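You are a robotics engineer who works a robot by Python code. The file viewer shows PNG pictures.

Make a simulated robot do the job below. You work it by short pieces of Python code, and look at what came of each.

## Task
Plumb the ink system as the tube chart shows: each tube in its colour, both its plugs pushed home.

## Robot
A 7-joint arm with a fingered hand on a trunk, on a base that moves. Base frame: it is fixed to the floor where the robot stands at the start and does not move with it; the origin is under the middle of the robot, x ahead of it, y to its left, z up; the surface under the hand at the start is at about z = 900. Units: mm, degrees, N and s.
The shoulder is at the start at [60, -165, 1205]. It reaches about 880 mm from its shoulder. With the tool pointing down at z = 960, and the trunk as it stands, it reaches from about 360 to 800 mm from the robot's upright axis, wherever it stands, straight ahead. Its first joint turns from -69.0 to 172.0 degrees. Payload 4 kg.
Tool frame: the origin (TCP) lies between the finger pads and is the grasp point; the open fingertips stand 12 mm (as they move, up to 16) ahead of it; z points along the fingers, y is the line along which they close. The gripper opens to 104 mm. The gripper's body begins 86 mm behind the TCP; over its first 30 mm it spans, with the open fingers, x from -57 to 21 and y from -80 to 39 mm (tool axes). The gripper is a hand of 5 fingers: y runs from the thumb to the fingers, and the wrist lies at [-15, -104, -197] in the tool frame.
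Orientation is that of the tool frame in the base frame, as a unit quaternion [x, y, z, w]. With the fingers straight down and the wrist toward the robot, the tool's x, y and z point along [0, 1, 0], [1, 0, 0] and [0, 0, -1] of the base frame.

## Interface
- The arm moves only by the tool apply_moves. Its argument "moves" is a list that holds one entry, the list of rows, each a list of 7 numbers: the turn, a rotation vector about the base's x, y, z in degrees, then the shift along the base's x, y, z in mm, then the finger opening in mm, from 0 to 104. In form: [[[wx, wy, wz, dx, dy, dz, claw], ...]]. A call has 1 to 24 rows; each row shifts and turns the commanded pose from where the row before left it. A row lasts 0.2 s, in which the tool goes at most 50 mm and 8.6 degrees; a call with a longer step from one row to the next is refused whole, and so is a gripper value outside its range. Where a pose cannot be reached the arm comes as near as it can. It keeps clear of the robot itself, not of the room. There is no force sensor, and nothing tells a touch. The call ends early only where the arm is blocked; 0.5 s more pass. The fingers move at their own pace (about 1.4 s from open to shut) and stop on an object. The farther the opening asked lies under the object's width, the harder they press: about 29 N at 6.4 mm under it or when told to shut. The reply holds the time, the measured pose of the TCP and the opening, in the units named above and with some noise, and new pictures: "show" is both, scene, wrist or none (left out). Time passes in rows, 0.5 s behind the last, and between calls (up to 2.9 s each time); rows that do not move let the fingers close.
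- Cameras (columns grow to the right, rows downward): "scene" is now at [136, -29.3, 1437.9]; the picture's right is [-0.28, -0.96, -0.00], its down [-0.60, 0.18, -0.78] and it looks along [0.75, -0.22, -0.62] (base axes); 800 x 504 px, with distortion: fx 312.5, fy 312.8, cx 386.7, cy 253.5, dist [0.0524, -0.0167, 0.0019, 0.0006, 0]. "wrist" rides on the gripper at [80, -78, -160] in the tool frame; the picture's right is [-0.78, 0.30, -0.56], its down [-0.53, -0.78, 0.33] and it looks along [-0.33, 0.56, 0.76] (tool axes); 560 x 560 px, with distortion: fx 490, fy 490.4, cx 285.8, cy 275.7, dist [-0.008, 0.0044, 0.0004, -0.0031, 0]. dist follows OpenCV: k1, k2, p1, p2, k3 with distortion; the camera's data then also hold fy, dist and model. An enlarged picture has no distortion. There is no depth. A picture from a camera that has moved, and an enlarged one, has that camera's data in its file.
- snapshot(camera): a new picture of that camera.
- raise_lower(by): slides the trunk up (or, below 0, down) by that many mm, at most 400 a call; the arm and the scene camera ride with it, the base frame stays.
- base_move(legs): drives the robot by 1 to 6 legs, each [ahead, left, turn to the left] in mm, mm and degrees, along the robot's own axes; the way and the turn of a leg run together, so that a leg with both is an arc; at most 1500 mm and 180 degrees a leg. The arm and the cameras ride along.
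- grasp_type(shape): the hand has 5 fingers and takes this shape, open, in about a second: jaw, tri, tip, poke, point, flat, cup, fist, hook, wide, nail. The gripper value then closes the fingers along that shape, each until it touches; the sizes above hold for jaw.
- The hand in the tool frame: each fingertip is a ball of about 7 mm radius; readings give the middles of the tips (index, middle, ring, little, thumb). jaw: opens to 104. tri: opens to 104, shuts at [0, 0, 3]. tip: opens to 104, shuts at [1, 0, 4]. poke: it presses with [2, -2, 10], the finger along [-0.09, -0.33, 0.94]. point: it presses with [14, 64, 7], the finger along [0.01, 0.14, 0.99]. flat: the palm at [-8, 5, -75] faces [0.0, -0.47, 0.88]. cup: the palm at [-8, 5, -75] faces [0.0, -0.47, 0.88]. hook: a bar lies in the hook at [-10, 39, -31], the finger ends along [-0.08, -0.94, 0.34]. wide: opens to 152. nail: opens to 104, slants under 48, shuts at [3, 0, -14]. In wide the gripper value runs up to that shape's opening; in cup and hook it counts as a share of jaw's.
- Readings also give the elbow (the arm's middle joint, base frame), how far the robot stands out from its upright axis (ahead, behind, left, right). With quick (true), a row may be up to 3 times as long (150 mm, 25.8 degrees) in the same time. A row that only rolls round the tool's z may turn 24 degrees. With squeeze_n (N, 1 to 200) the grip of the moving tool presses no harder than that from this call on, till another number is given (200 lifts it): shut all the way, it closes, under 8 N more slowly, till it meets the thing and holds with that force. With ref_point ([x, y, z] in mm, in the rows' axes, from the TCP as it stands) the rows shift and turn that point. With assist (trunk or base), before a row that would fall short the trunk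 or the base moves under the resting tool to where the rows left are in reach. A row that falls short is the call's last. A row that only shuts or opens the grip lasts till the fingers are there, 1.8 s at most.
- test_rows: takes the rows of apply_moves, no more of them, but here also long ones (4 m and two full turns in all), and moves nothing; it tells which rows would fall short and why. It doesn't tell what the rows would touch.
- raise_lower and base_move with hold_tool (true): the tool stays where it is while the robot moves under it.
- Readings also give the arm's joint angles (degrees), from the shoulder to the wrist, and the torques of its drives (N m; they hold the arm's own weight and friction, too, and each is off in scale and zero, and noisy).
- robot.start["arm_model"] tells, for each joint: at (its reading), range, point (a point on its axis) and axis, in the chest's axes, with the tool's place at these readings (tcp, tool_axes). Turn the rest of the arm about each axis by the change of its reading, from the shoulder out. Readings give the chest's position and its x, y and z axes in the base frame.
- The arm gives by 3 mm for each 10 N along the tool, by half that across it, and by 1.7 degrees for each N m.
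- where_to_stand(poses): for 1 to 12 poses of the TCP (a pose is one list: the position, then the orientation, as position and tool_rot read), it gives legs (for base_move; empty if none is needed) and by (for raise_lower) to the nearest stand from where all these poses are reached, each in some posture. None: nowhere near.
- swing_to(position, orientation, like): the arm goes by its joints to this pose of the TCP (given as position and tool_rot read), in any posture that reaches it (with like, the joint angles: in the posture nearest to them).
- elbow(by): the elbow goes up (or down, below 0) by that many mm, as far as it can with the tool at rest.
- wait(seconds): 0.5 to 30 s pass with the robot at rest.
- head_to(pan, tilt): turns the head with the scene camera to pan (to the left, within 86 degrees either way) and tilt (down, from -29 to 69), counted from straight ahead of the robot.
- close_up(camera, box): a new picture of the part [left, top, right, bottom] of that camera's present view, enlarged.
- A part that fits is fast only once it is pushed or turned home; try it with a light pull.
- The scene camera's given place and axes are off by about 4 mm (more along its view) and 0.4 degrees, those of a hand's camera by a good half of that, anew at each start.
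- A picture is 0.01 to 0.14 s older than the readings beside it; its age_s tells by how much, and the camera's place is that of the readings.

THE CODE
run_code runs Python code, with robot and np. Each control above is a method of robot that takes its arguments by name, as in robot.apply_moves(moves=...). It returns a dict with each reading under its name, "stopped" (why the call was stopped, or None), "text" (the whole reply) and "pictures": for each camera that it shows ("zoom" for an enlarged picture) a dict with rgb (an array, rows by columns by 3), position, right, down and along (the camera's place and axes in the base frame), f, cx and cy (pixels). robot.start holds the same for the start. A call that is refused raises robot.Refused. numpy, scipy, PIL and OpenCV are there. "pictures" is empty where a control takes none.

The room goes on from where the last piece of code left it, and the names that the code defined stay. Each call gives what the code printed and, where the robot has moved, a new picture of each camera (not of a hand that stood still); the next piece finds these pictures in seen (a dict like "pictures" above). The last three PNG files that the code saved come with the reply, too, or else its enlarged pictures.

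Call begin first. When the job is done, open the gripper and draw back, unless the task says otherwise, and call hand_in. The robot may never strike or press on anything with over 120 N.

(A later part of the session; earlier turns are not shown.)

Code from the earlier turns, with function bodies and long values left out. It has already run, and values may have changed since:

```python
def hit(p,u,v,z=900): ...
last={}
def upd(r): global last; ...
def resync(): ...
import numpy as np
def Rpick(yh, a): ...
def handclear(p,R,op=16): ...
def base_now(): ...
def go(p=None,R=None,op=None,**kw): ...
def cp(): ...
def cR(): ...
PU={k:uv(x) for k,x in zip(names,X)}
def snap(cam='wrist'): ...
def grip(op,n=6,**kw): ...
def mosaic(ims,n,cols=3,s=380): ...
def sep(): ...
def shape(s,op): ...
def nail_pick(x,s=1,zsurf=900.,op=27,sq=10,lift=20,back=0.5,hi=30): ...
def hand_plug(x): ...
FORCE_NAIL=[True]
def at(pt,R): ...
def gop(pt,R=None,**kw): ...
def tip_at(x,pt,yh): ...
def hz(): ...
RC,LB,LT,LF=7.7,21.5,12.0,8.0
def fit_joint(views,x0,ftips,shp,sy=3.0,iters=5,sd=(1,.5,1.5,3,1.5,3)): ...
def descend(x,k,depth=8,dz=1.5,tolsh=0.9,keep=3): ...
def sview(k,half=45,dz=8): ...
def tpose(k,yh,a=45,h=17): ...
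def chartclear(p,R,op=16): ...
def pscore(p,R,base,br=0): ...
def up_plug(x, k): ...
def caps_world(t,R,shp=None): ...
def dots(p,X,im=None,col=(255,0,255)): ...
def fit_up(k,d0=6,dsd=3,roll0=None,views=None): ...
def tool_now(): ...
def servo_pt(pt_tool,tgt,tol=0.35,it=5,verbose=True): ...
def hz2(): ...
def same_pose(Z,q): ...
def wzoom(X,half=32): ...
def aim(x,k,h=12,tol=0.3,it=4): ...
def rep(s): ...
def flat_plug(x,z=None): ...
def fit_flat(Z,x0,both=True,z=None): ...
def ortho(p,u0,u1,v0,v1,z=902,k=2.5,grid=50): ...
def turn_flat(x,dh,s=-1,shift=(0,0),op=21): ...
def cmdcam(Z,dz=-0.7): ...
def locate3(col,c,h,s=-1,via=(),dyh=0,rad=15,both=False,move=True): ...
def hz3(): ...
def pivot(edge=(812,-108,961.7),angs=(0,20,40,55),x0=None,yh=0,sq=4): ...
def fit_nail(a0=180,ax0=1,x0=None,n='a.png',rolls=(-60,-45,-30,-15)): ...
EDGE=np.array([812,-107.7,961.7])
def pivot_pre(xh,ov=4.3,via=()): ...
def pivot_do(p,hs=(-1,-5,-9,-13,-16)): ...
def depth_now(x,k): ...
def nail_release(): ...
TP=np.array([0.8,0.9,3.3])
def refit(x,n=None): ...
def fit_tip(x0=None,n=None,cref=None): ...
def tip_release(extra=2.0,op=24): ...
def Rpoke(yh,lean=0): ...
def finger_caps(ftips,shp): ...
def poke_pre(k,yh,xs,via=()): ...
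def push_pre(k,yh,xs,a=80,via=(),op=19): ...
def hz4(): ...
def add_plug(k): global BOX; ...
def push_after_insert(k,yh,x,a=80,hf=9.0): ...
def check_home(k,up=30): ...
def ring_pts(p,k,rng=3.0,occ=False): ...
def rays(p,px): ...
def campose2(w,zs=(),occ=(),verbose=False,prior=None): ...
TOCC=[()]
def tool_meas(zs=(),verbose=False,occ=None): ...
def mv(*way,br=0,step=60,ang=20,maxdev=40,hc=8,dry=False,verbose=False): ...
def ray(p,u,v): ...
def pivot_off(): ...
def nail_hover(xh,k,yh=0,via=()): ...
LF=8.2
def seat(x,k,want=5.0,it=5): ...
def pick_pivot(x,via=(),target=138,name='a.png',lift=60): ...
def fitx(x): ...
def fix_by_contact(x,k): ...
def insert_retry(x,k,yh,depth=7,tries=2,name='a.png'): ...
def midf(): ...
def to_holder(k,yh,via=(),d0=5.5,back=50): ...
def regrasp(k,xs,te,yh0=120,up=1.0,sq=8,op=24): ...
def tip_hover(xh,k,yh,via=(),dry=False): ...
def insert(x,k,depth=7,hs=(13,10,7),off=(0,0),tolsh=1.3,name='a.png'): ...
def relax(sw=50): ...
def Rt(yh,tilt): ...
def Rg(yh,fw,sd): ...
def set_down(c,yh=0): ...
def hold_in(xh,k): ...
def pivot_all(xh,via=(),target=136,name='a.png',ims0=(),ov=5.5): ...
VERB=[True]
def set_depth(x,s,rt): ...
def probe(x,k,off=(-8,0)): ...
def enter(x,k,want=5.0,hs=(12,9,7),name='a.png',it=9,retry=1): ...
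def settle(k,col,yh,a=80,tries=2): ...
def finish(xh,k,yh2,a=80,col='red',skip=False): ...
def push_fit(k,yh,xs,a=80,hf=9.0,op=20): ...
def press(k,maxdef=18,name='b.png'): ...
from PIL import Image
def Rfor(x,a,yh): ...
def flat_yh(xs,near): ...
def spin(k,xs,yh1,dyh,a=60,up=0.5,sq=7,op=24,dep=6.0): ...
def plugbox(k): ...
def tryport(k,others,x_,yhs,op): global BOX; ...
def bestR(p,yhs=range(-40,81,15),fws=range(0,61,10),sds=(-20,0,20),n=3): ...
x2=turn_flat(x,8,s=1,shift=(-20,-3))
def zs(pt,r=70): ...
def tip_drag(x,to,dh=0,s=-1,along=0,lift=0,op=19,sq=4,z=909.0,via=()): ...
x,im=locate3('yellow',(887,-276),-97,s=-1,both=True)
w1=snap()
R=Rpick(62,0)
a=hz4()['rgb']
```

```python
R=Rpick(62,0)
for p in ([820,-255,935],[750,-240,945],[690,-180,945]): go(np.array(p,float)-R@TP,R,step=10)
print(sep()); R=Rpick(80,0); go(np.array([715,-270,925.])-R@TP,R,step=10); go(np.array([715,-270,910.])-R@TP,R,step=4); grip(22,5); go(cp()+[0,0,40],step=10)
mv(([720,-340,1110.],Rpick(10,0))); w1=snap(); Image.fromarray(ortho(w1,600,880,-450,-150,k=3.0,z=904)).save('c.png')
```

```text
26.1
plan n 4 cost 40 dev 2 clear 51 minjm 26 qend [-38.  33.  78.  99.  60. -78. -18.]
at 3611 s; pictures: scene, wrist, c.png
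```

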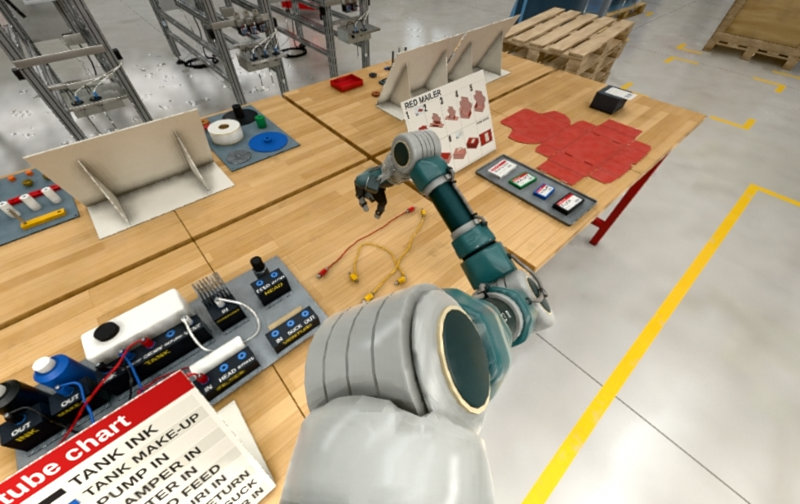

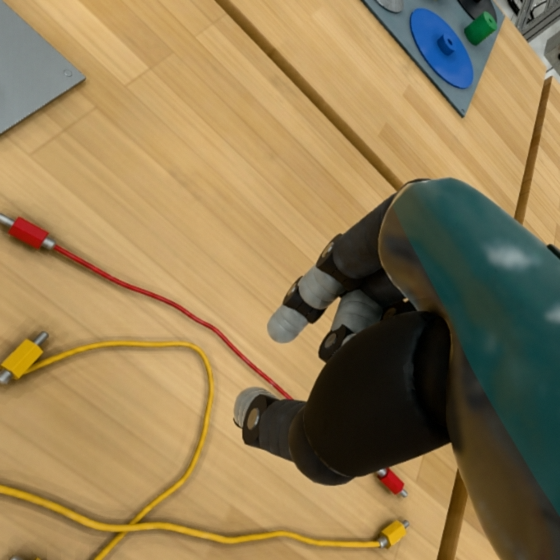

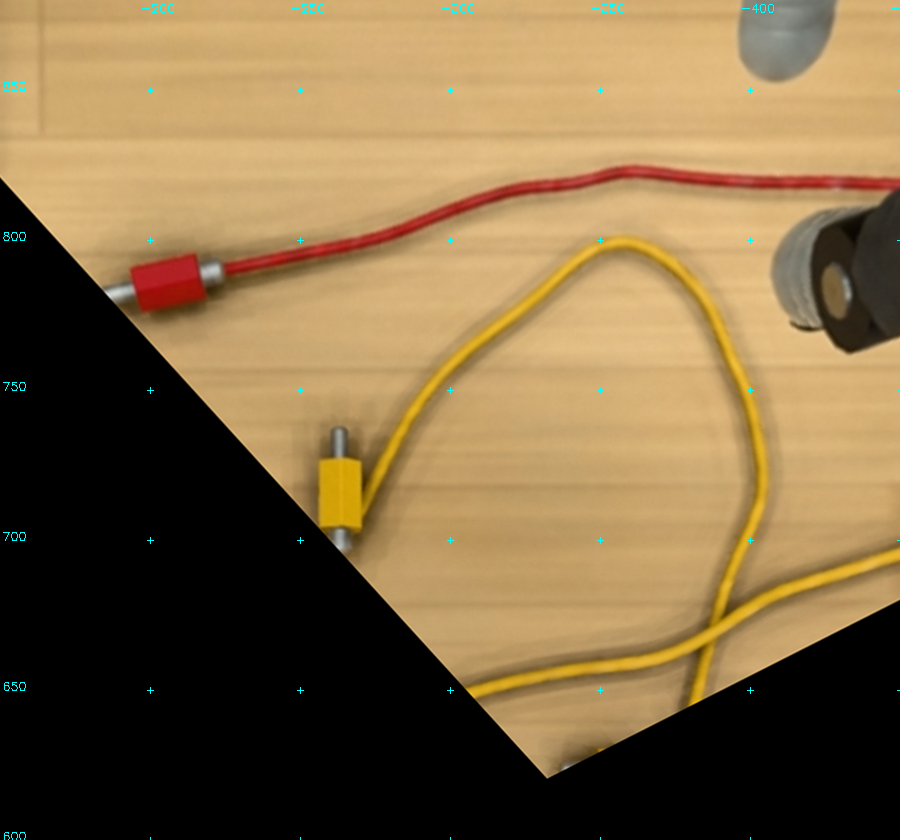

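```python
shape('nail',25); FORCE_NAIL[0]=True
x,im=locate3('red',(786,-206),102,s=1,both=True); print(x)
ok=nail_pick(x,s=1,back=0.5,lift=40,sq=8,op=25); assert ok
mv(([800,-240,1030.],Rg(8,0,0)),([820,-340,1170.],Rg(0,10,0)),([810,-470,1280.],Rg(-10,25,0)),([780,-480,1332.],Rg(-10,30,0))); print(sep()); a=zs([780,-430,950],240); Image.fromarray(a).save('a.png')
```

```text
plan n 4 cost 9 dev 1 clear 88 minjm 32 qend [-23.  33.  50.  89.  45. -61. -11.]
flat [ 786.76 -203.92  102.46] [101, 77]
flat [ 786.47 -203.75  102.47] [101]
flat [ 786.51 -204.05  102.54] [102]
[ 786.58 -203.9   102.49]
nail F 4.7 sep 26.0 -> 21.5 [[4.0, 8.7, -13.5], [1.9, -12.8, -15.2]]
plan n 10 cost 17 dev 2 clear 52 minjm 23 qend [-41.  46. 105.  89.  59. -67. -13.]
20.799999999999997
at 3643 s; pictures: scene, wrist, a.png
```

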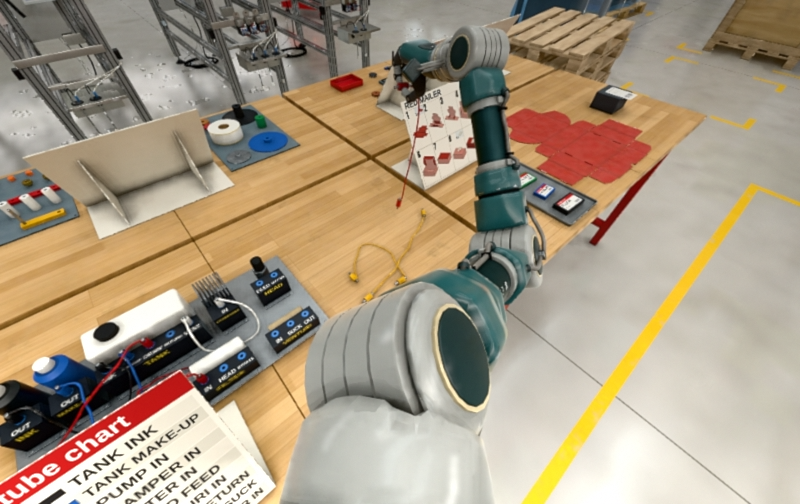

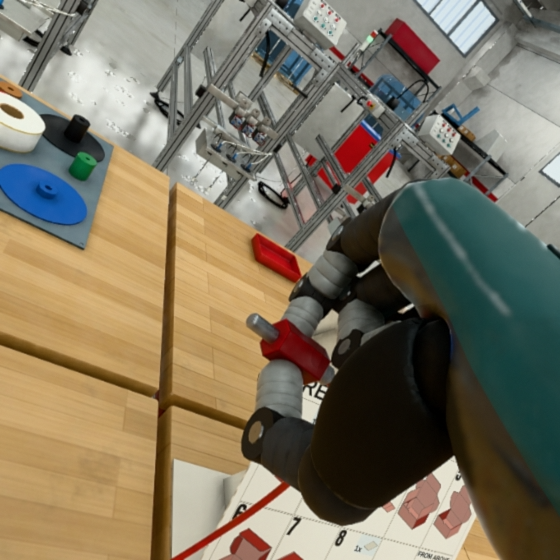

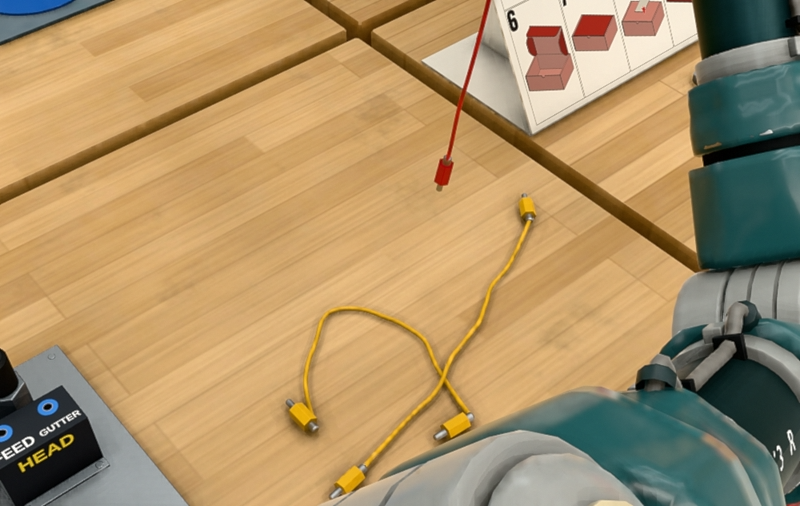

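```python
upd(robot.wait(seconds=3))
mv(([660,-340,1332.],Rg(20,45,0)),([545,-225,1328.],Rg(45,55,0)),step=40)
upd(robot.wait(seconds=5))
mv(([555,-200,1270.],Rg(50,50,0)),([585,-130,1190.],Rg(60,40,0)),([600,-60,1060.],Rpick(35,0)),step=45); print(sep())
set_down([580,-10],yh=-12)
mv(([590,-50,1000.],Rpick(10,0)),([520,-160,1080.],Rpick(60,0))); w=snap(); Image.fromarray(ortho(w,420,720,-320,100,k=2.0)).save('a.png')
```

```text
plan n 10 cost 28 dev 0 clear 242 minjm 22 qend [-35.   9. 111. 122. 129. -83. -45.]
plan n 9 cost 160 dev 2 clear 133 minjm 6 qend [-34.  13.  47. 138.  44. -80. -11.]
21.1
plan n 3 cost 136 dev 2 clear 16 minjm 6 qend [-34.  13.  10. 130. -15. -77.  58.]
plan n 5 cost 238 dev 4 clear 15 minjm 5 qend [-53.   9.  69. 133.  83. -82. -51.]
at 3696 s; pictures: scene, wrist, a.png
```

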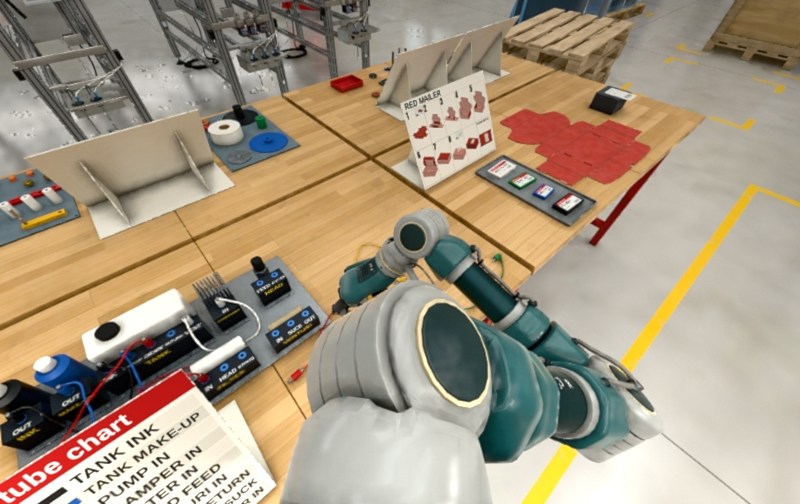

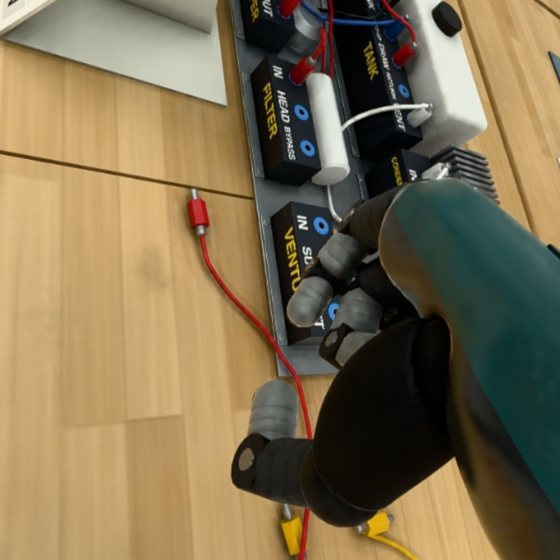

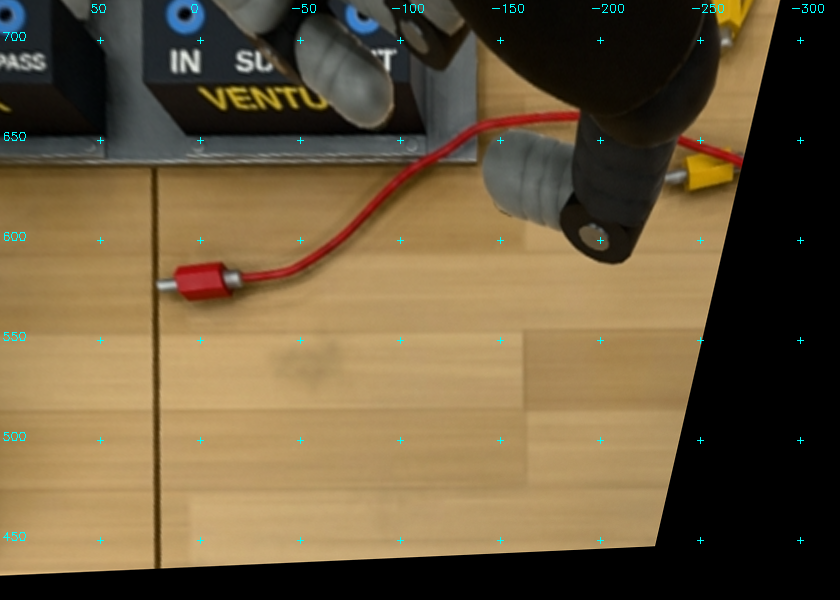

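```python
mv(([540,-380,1100.],Rpick(25,0))); w=snap(); Image.fromarray(ortho(w,460,760,-450,-130,k=2.6,z=904)).save('a.png')
```

```text
plan n 4 cost 19 dev 2 clear 191 minjm 17 qend [-44.  12.  96. 106.  78. -91. -49.]
at 3700 s; pictures: scene, wrist, a.png
```

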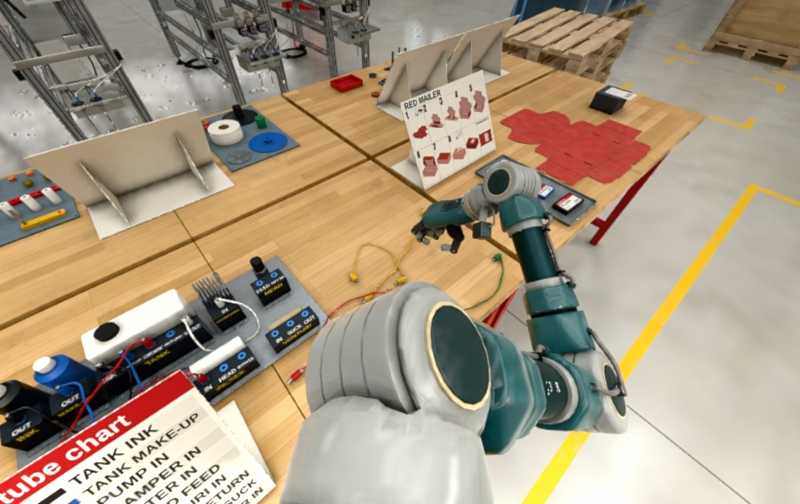

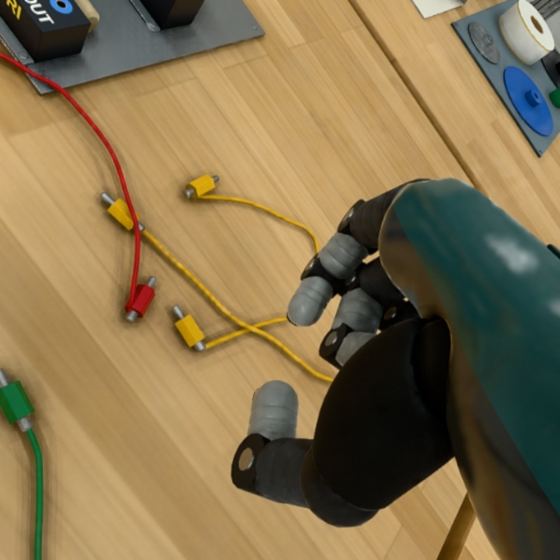

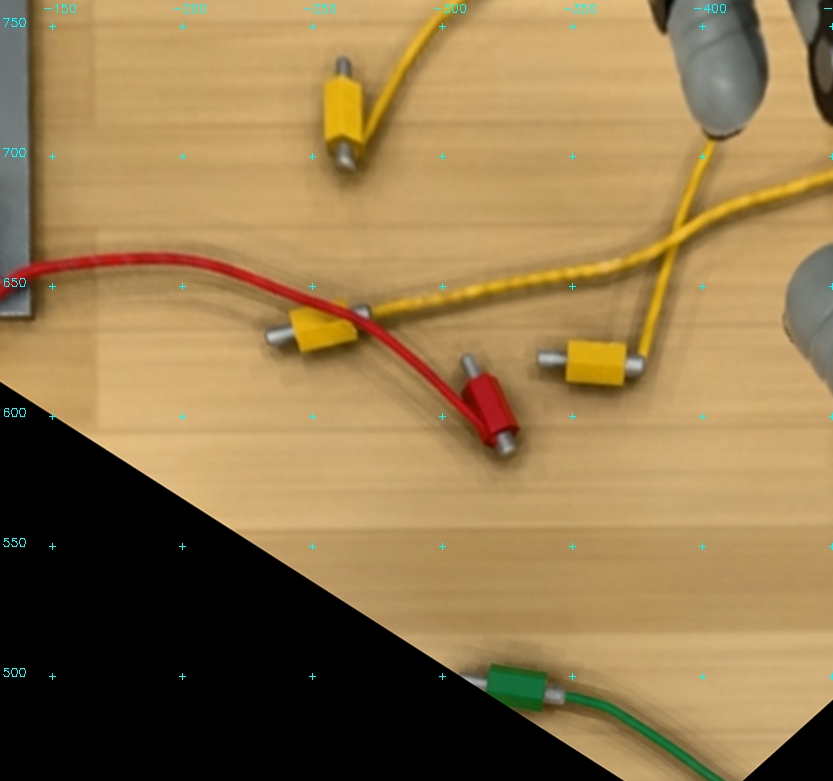

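```python
x,im=locate3('red',(579,-3),95,via=[([560,-170,1070.],Rpick(70,0)),([570,-60,1040.],Rpick(130,0))],both=True); print(x); Image.fromarray(im).save('b.png')
xh=pick_pivot(x,via=[([530,30,985.],Rpick(170,0)),([600,30,1040.],Rpick(125,0)),([680,10,1070.],Rpick(70,0)),([770,-60,1060.],Rpick(25,0))],target=137); print(xh,sep())
```

```text
plan n 11 cost 80 dev 6 clear 46 minjm 19 qend [   7.   63.  -28.  103.   91.  -96. -119.]
flat [577.39  -6.25  98.22] [63, 61]
flat [577.93  -7.46  96.11] [61]
flat [577.35  -6.64  98.05] [60]
[577.56  -6.78  97.46]
nail F 3.7 sep 25.5 -> 24.1 [[3.8, 10.4, -13.5], [3.1, -13.7, -14.3]]
nail fit [  0.56   0.62 -11.39 182.95   1.2  -31.13] [(63, 183), (63, 182), (62, 183), (61, 184), (60, 184), (58, 182)] lat -3.0 ax 2.1 sep 24.1
plan n 13 cost 58 dev 2 clear 28 minjm 23 qend [-14.  33.  37.  99.  24. -69.  19.]
nail fit [  1.03   0.6  -12.36 182.78   2.62 -33.49] [(62, 183), (60, 185), (59, 184), (58, 188), (57, 183), (57, 187)] lat -2.0 ax 1.7 sep 24.1
 bias [-1.43  0.84 -0.41] 3 L 17.3 D 11.8 h0 4.6
nail fit [ -2.02   0.79 -11.94 147.3    3.42 -34.48] [(50, 147), (49, 148), (49, 147), (36, 150), (34, 145), (13, 151)] lat 0.6 ax 5.3 sep 20.4
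nail fit [ -2.7    0.82 -11.64 141.23   2.27 -30.98] [(53, 141), (48, 141), (40, 139), (22, 141), (18, 128), (10, 126)] lat 1.4 ax 6.0 sep 20.4
nail fit [  3.45   0.5  -14.06 170.73   5.64  -5.54] [(10, 171), (9, 144), (9, 159), (9, 145), (7, 162), (-1, 172)] lat -0.3 ax -0.6 sep 20.4
nail fit [  2.43   0.59 -11.78 171.01   4.48  -8.16] [(18, 171), (17, 172), (15, 168), (7, 160), (7, 168), (7, 163)] lat -2.4 ax 0.8 sep 19.9
nail fit [  1.51   0.82 -12.64 165.11   6.74  -6.04] [(20, 165), (14, 168), (11, 163), (10, 170), (8, 164), (3, 159)] lat -1.3 ax 1.7 sep 16.3
nail fit [  2.91   0.6  -13.18 125.1   -2.01 -52.74] [(8, 125), (8, 126), (6, 128), (5, 129), (5, 133), (3, 136)] lat -0.7 ax 0.8 sep 10.4
[  2.91   0.6  -13.18 125.1   -2.01 -52.74] 10.4
at 3752 s; pictures: scene, wrist, b.png, a.png
```

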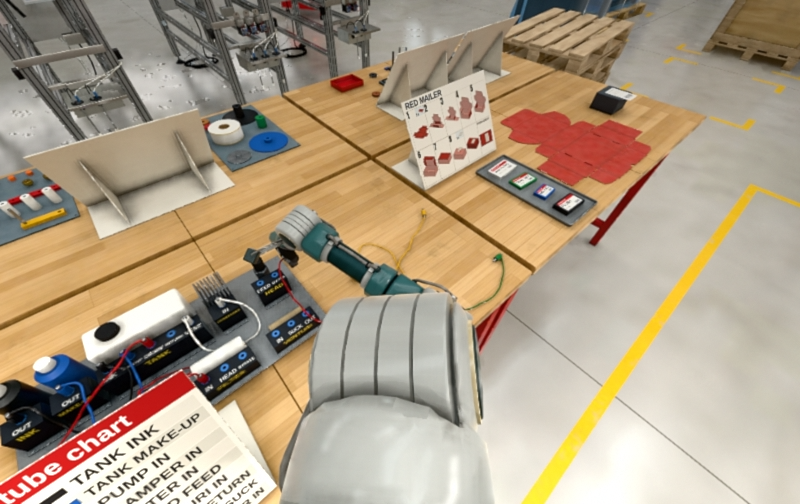

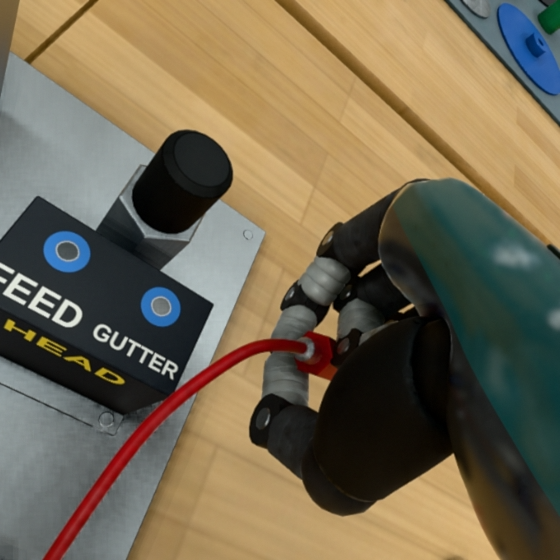

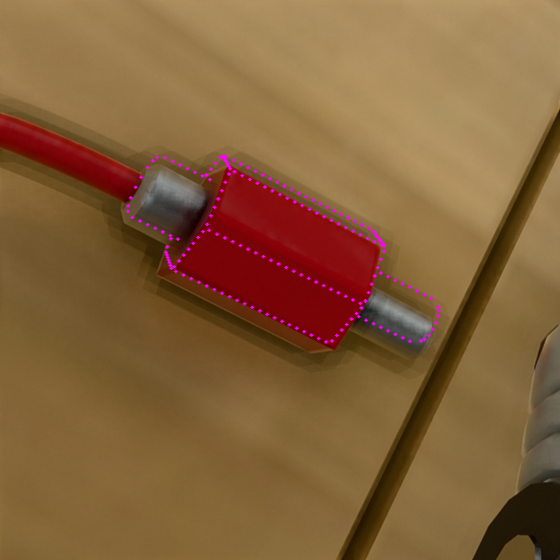

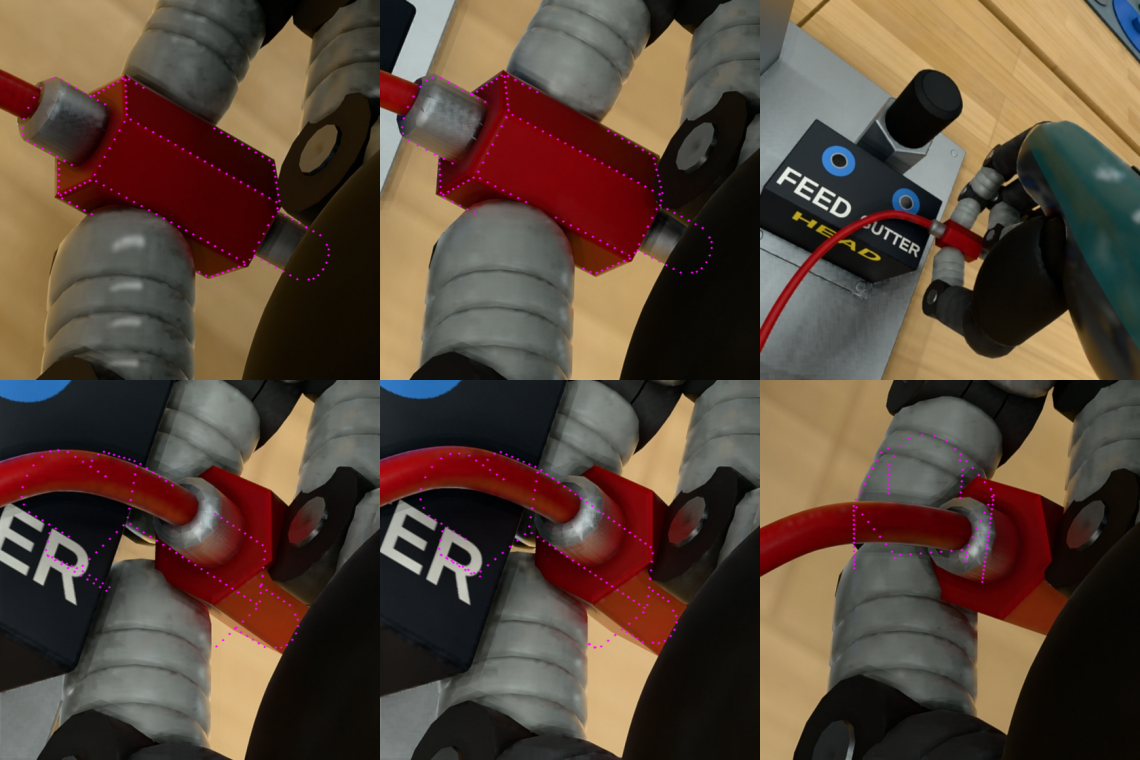

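```python
R=Rpick(0,0); print(cp())
go([800,-175,cp()[2]-10],R,step=8); go([785,-205,935],step=8); a=snap()['rgb']; go([785,-205,915],step=4); go([785,-190,896],step=3); b_=snap()['rgb']
grip(16,5); grip(25,4); go(cp()+[0,0,35],step=8); mosaic([a,b_,snap()['rgb']],'a.png',s=500)
```

```text
[ 812.91 -134.02  985.83]
at 3763 s; pictures: scene, wrist, a.png
```

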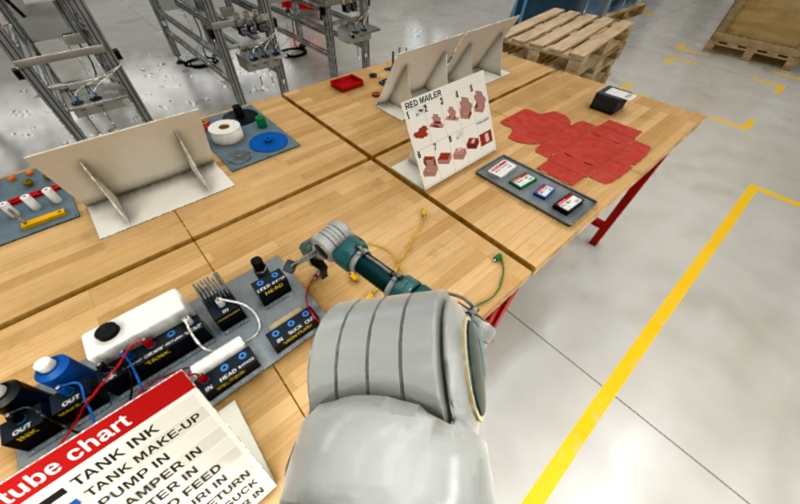

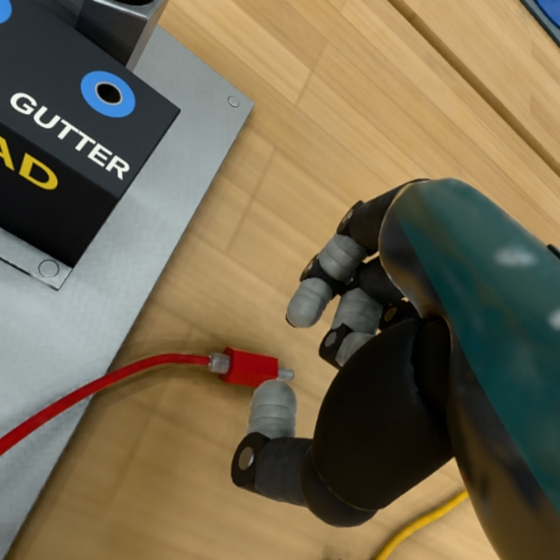

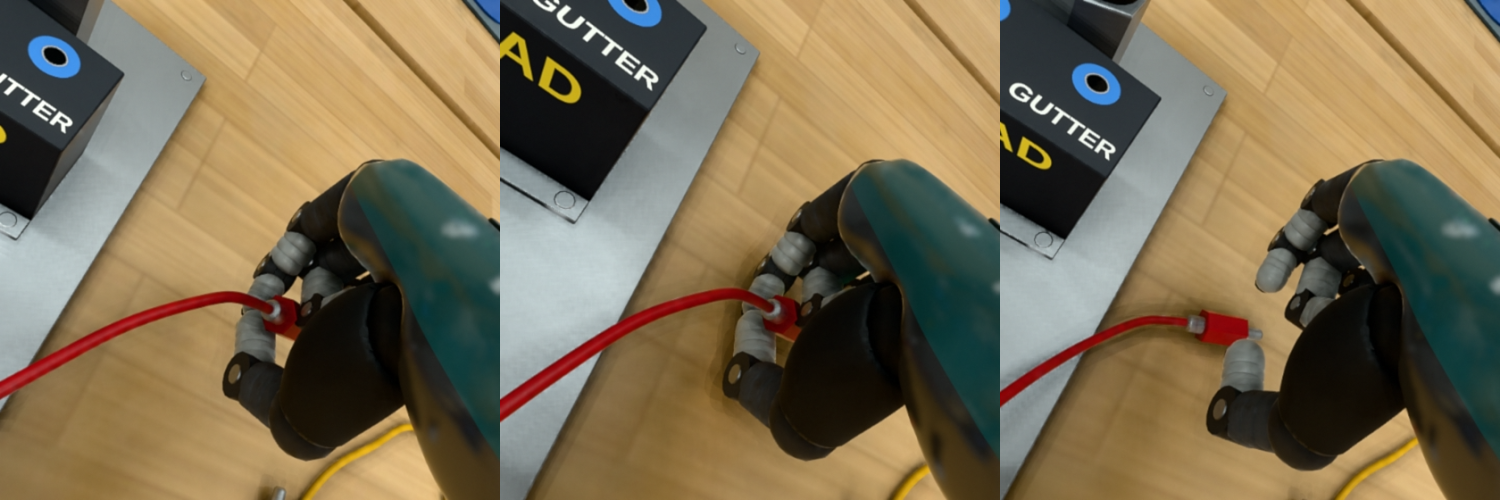

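```python
p=snap(); a=hit(p,250,368,907); b=hit(p,290,374,907); c=hit(p,215,362,907); h=np.degrees(np.arctan2(*(b-c)[1::-1])); print(a,h)
x,im=locate3('red',a[:2],h,move=False,both=True); print(x); Image.fromarray(im).save('a.png')
```

```text
[ 788.96 -190.44  907.  ] -69.73937854651463
flat [ 788.38 -190.73  -70.14] [86, 72]
flat [ 788.83 -190.68  -71.17] [87]
flat [ 788.9  -189.88  -69.94] [88]
[ 788.7  -190.43  -70.42]
at 3765 s; pictures: scene, wrist, a.png
```

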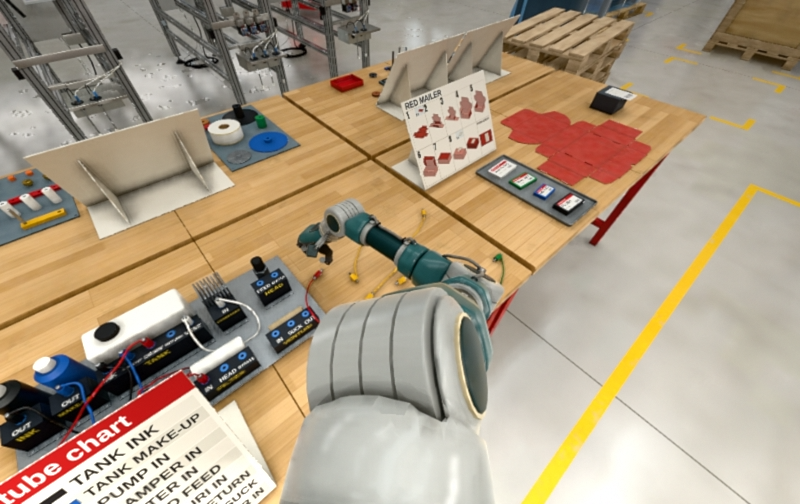

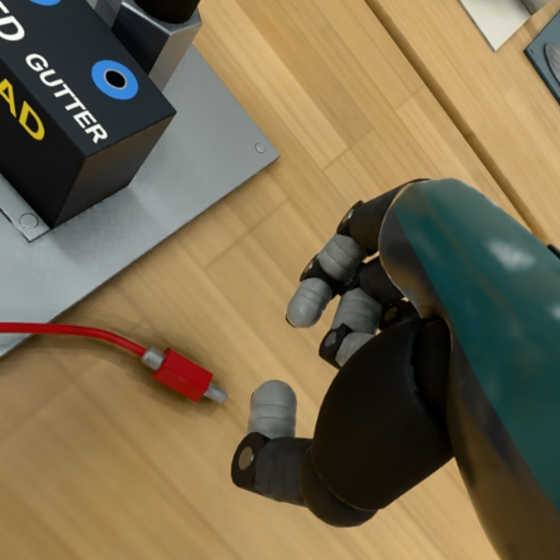

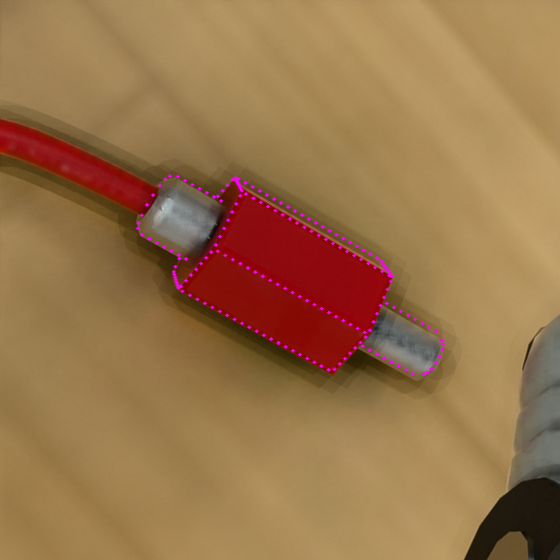

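```python
def pivot_all(xh,via=(),target=136,name='a.png',ims0=(),ov=5.5):
    R=Rpick(0,0); ims=list(ims0); TOCC[0]=()
    mv(*via,at(EDGE+[0,-13,50],R)); gop(EDGE+[0,-13,22],R,step=10); grip(0,3,squeeze_n=4)
    xh,im=fit_nail(xh[3],(hand_plug(xh)[0]-midf())@hand_plug(xh)[1],n=None); ims.append(im); c,d,n_=hand_plug(xh); pc=c+d*((midf()-c)@d); L=LB/2+LF-(c-pc)@d; B=[]
    for h in (20,16,12):
        gop(EDGE+[0,-13,h],R,step=5); t,Rm,n,q=tool_meas()
        if n>=0.7: B.append(t+Rm@pc-(cp()+R@pc))
    b=np.mean(B,0); D=max(L-ov,11); a0=np.radians(180-xh[3]); h0=(4-D*np.sin(a0))/np.cos(a0); print(' bias',b,len(B),'L %.1f D %.1f h0 %.1f'%(L,D,h0))
    p=EDGE+[0,-D,0]-R@pc-b; go(p+[0,0,h0+3],step=3); ims.append(snap()['rgb']); x0=xh[3]
    for h in (-5,-8,-10.5,-13,-15):
        if h>h0-2: continue
        go(p+[0,0,h],step=1.3); xh,im=fit_nail((125,172),1.5,n=None); ims.append(im); ax=(hand_plug(xh)[0]-midf())@hand_plug(xh)[1]
        if xh[3]<target or (h<h0-7 and xh[3]>x0-10) or sep()<19 or (xh[3]<148 and (ax>4.6 or sep()<21.5)) or (h<=-10.5 and xh[3]<target+4): break
    xh,im=pivot_off(); ims.append(im); mosaic(ims[:3]+ims[3:][-3:],name); return xh
def pick_pivot(x,via=(),target=138,name='a.png',lift=60,back=0.0):
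    ok=nail_pick(x,s=-1,back=back,lift=lift,sq=5,op=25); assert ok,'pick failed'
    xh,im0=fit_nail(n=None); ax=(hand_plug(xh)[0]-midf())@hand_plug(xh)[1]
    if not -3.2<ax<3: Image.fromarray(im0).save(name); raise RuntimeError('off centre')
    return pivot_all(xh,via,target,name,[im0])
xh=pick_pivot(x,via=[([800,-170,1000.],Rpick(5,0))],target=137); print(xh,sep())
```

```text
nail F 7.9 sep 25.0 -> 25.3 [[3.2, 10.9, -14.2], [1.6, -14.4, -14.7]]
nail fit [  2.2    0.51 -12.46 182.05   2.41 -25.13] [(66, 182), (65, 183), (64, 183), (64, 184), (64, 184), (59, 182)] lat -1.9 ax 0.5 sep 25.3
plan n 2 cost 24 dev 3 clear 36 minjm 45 qend [-14.  33.  36.  99.  24. -68.  19.]
nail fit [  2.27   0.44 -11.67 184.87   1.28 -20.06] [(69, 185), (65, 185), (64, 185), (61, 185), (59, 183), (56, 182)] lat -2.7 ax 0.3 sep 24.6
 bias [-2.01  2.06  0.16] 3 L 18.6 D 13.1 h0 5.1
nail fit [  0.49   0.65 -11.72 152.14   1.89 -29.63] [(59, 152), (58, 152), (57, 152), (55, 153), (54, 152), (53, 153)] lat -1.2 ax 3.2 sep 24.6
nail fit [  0.36   0.48 -12.57 143.35   0.9  -27.23] [(54, 143), (54, 143), (53, 143), (53, 143), (52, 144), (42, 142)] lat 0.1 ax 3.0 sep 24.6
nail fit [ -0.08   0.56 -12.02 139.98   1.12 -27.97] [(55, 140), (55, 140), (54, 140), (53, 140), (43, 136), (32, 138)] lat 0.1 ax 3.7 sep 24.6
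nail fit [  0.42   0.52 -12.18 146.56   0.38 -30.59] [(57, 147), (56, 146), (56, 146), (56, 146), (56, 146), (55, 146)] lat -0.5 ax 3.2 sep 24.4
[  0.42   0.52 -12.18 146.56   0.38 -30.59] 24.4
at 3792 s; pictures: scene, wrist, a.png
```

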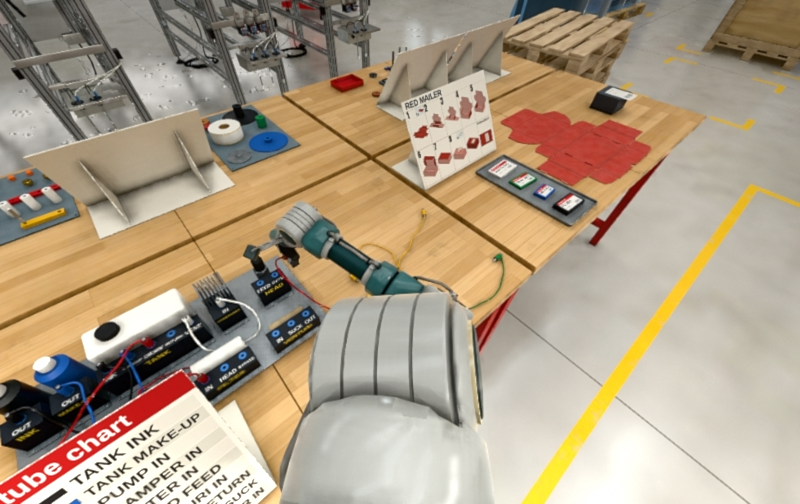

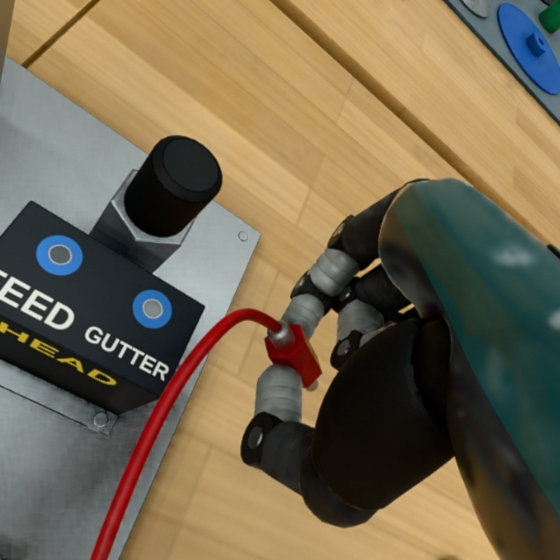

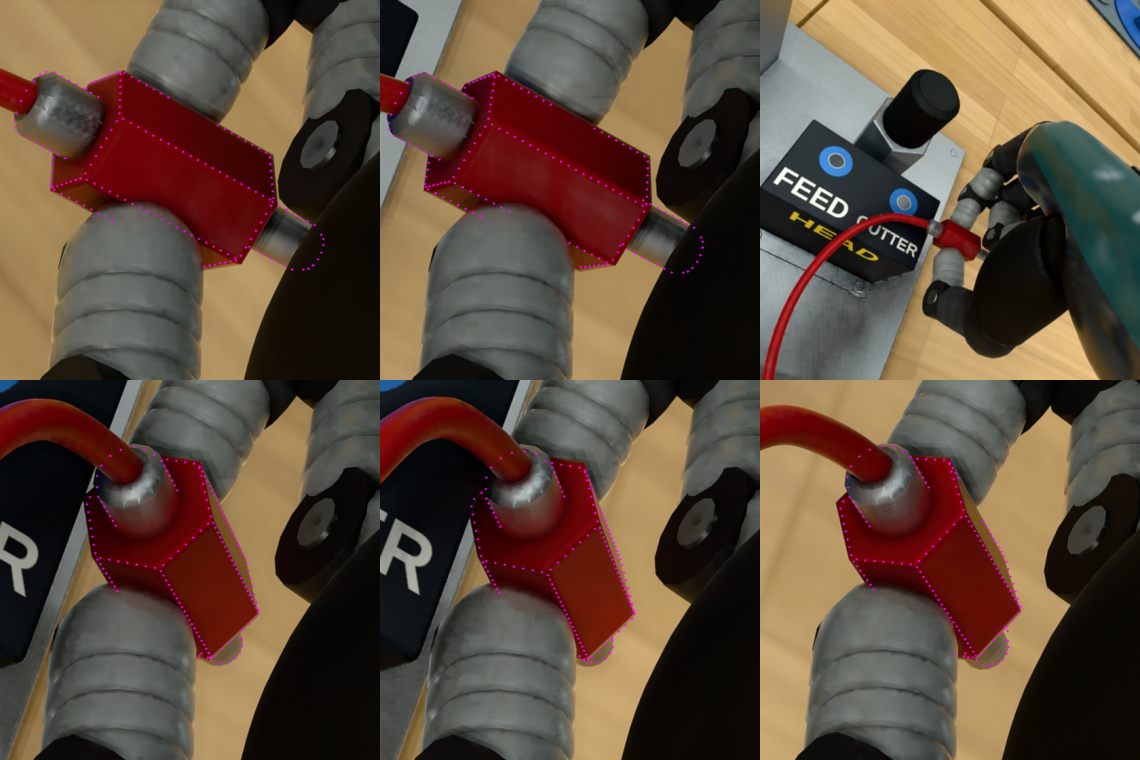

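```python
for k in ('F_BYP','F_HEAD','V_OUT','H_FEED'):
    s=k
    for yh in (-30,-15,0,15):
        p,R=tip_at(xh,PU[k]+[0,0,-5.5],yh); hc=handclear(p,R,11); s+=' | %d: %d %.0f (%d)'%(yh,pscore(p,R,base_now()),hc.min(),hc.argmin())
    print(s)
```

```text
F_BYP | -30: 29 -8 (13) | -15: 25 -7 (13) | 0: 29 4 (10) | 15: 29 5 (10)
F_HEAD | -30: 26 -8 (13) | -15: 28 -8 (13) | 0: 29 -4 (13) | 15: 29 -8 (13)
V_OUT | -30: 23 7 (9) | -15: 27 10 (9) | 0: 29 11 (9) | 15: 29 10 (9)
H_FEED | -30: 29 -8 (13) | -15: 29 -8 (2) | 0: 29 -8 (2) | 15: 29 -8 (2)
at 3792 s; pictures: none, as the robot has not moved
```

```python
xh,im=nail_hover(xh,'F_BYP',yh=5,via=[([750,-80,1030.],Rpick(0,0))]); Image.fromarray(im).save('b.png'); VERB[0]=False
p,R=tip_at(xh,PU['F_BYP']+[0,0,-5.5],5); hc=handclear(p,R,11).min(); print(xh,hc); assert hc>0
xh,ok=enter(xh,'F_BYP'); print(ok)
if ok:
    nail_release()
    mv(([640,-40,1060.],Rpick(15,0)),([540,-240,1080.],Rpick(40,0))); w=snap(); Image.fromarray(ortho(w,420,760,-340,100,k=2.0)).save('c.png')
```

```text
score 30 clear 3.0
plan n 6 cost 34 dev 3 clear 34 minjm 28 qend [-21.   9.  35. 106.  70. -48.   9.]
nail fit [  0.02   0.58 -11.52 145.39  -0.22 -30.83] [(56, 145), (56, 145), (54, 145), (49, 144)] lat -0.7 ax 3.9 sep 24.4
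[  0.02   0.58 -11.52 145.39  -0.22 -30.83] 3.813011014926632
 bias [-1.21 -1.65 -0.66] sd [0.23 0.29 0.43] n 4.6 tilt [-0.42 -0.01]
  h 4 [0.25 1.19 3.81] 4.4
  h 3 [-0.13  0.7   3.49] 3.9
  h 2.2 [-0.27  0.39  3.11] 4.2
  tip [-0.23 -0.87 -0.96] depth 1.8 tilt [-1.5 -0.8] slip 0.9 defl 0.1 5.2
  tip [ 0.22 -0.46 -1.99] depth 2.2 tilt [-1.5 -0.2] slip 1.0 defl 0.3 4.8
  tip [ 0.22 -0.24 -2.23] depth 2.3 tilt [-1.3  0.4] slip 1.6 defl 0.8 4.8
  tip [ 0.56  0.23 -4.03] depth 3.4 tilt [-1.8  0.9] slip 1.4 defl 0.7 4.9
  tip [ 0.54  0.18 -4.09] depth 3.5 tilt [-0.9  0.4] slip 1.5 defl 1.9 4.4
  tip [ 0.15 -0.36 -5.29] depth 5.4 tilt [-0.9  0.2] slip 2.1 defl 1.5 4.8
True
plan n 7 cost 201 dev 5 clear 61 minjm 6 qend [-45.   5.  81. 125.  77. -87. -46.]
at 3820 s; pictures: scene, wrist, b.png, a.png, c.png
```

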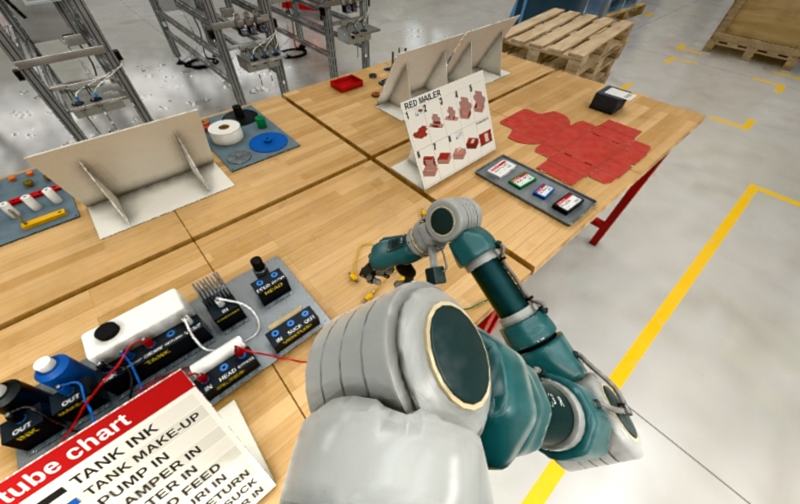

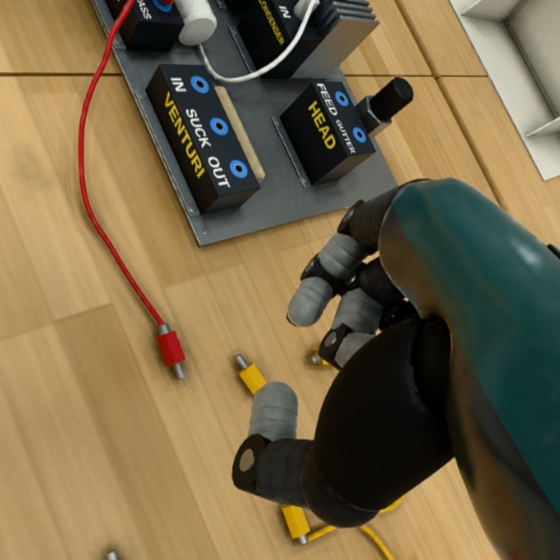

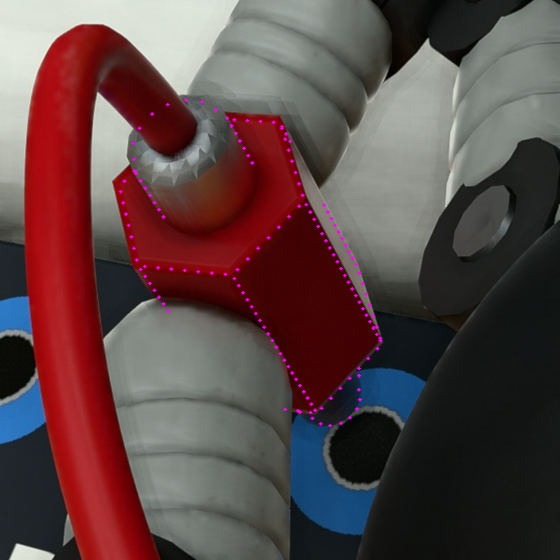

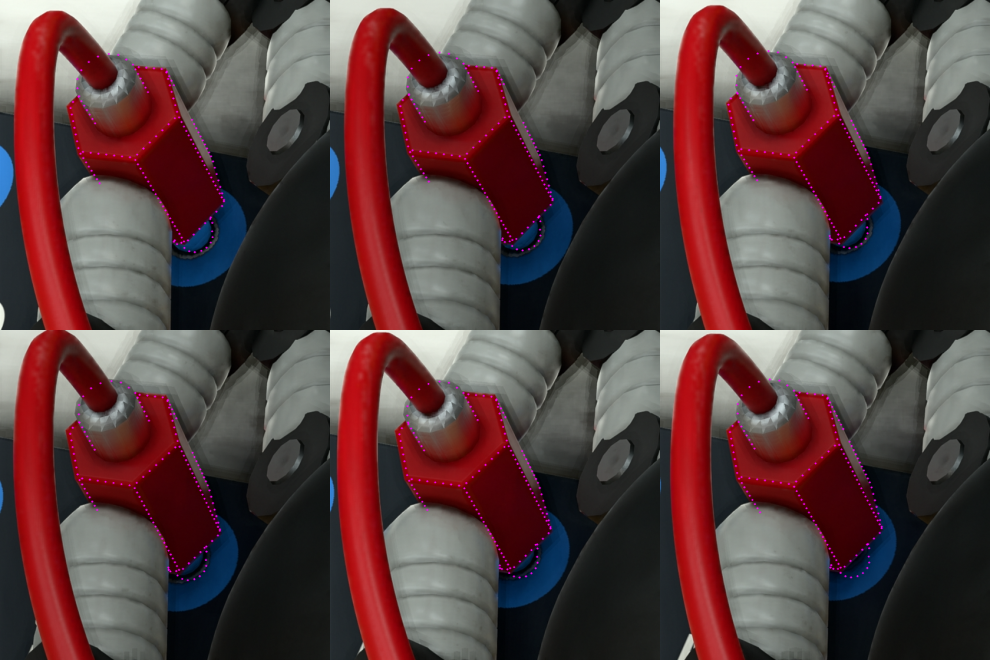

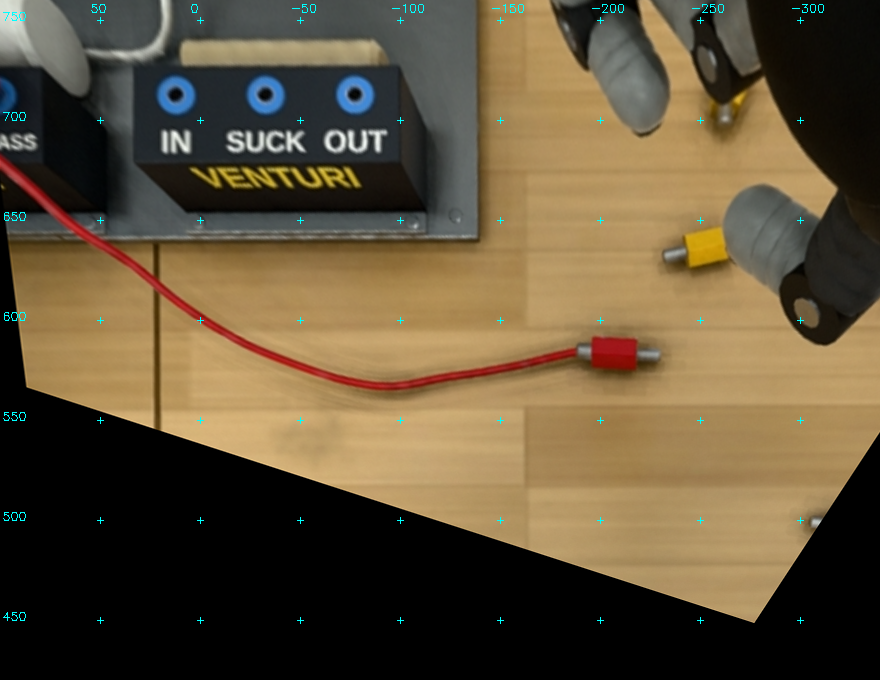

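```python
VERB[0]=True
x,im=locate3('red',(582,-208),-93,both=True); print(x)
xh=pick_pivot(x,via=[([620,-175,1020.],Rpick(0,0)),([740,-150,1030.],Rpick(0,0))],target=137); print(xh,sep())
assert xh[3]<152 and sep()>19
xh,im=nail_hover(xh,'V_OUT',via=[([760,-130,1030.],Rpick(0,0))]); Image.fromarray(im).save('b.png')
```

```text
plan n 3 cost 56 dev 2 clear 87 minjm 16 qend [-48.   5.  54. 124.  34. -56.   9.]
flat [ 584.72 -208.43  -93.  ] [98, 77]
flat [ 584.6  -207.37  -92.86] [96]
flat [ 583.59 -208.36  -93.  ] [97]
[ 584.31 -208.06  -92.95]
nail F 1.6 sep 26.5 -> 25.8 [[4.2, 11.3, -13.6], [1.9, -14.5, -15.1]]
nail fit [ -0.1    0.93  -8.6  180.16   9.31 -49.11] [(42, 180), (40, 186), (31, 194), (19, 187), (19, 186), (16, 184)] lat -5.6 ax 2.9 sep 25.8
plan n 7 cost 37 dev 1 clear 36 minjm 14 qend [-19.  39.  32.  98.  27. -65.  27.]
nail fit [ -0.1    0.67  -8.55 188.29   2.76 -42.6 ] [(53, 188), (52, 187), (52, 186), (51, 186), (51, 186), (22, 183)] lat -6.1 ax 2.0 sep 26.0
 bias [-0.61  0.99 -0.07] 3 L 16.9 D 11.4 h0 5.7
nail fit [ -0.82   0.66  -9.73 158.02   1.33 -39.47] [(59, 158), (57, 158), (57, 158), (57, 158), (55, 158), (33, 161)] lat -2.9 ax 5.1 sep 23.8
nail fit [ -1.44   0.55  -9.72 147.54  -0.14 -36.7 ] [(51, 148), (48, 148), (48, 147), (42, 144), (37, 152), (37, 142)] lat -1.6 ax 6.0 sep 23.8
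nail fit [ -0.97   0.4   -9.78 154.91  -1.48 -37.65] [(52, 155), (52, 155), (45, 154), (40, 155), (36, 149), (35, 149)] lat -2.5 ax 5.3 sep 22.2
[ -0.97   0.4   -9.78 154.91  -1.48 -37.65] 22.2
Traceback (most recent call last):
  File "code329", line 4, in <module>
    assert xh[3]<152 and sep()>19
           ^^^^^^^^^^^^^^^^^^^^^^
AssertionError
at 3856 s; pictures: scene, wrist, a.png
```

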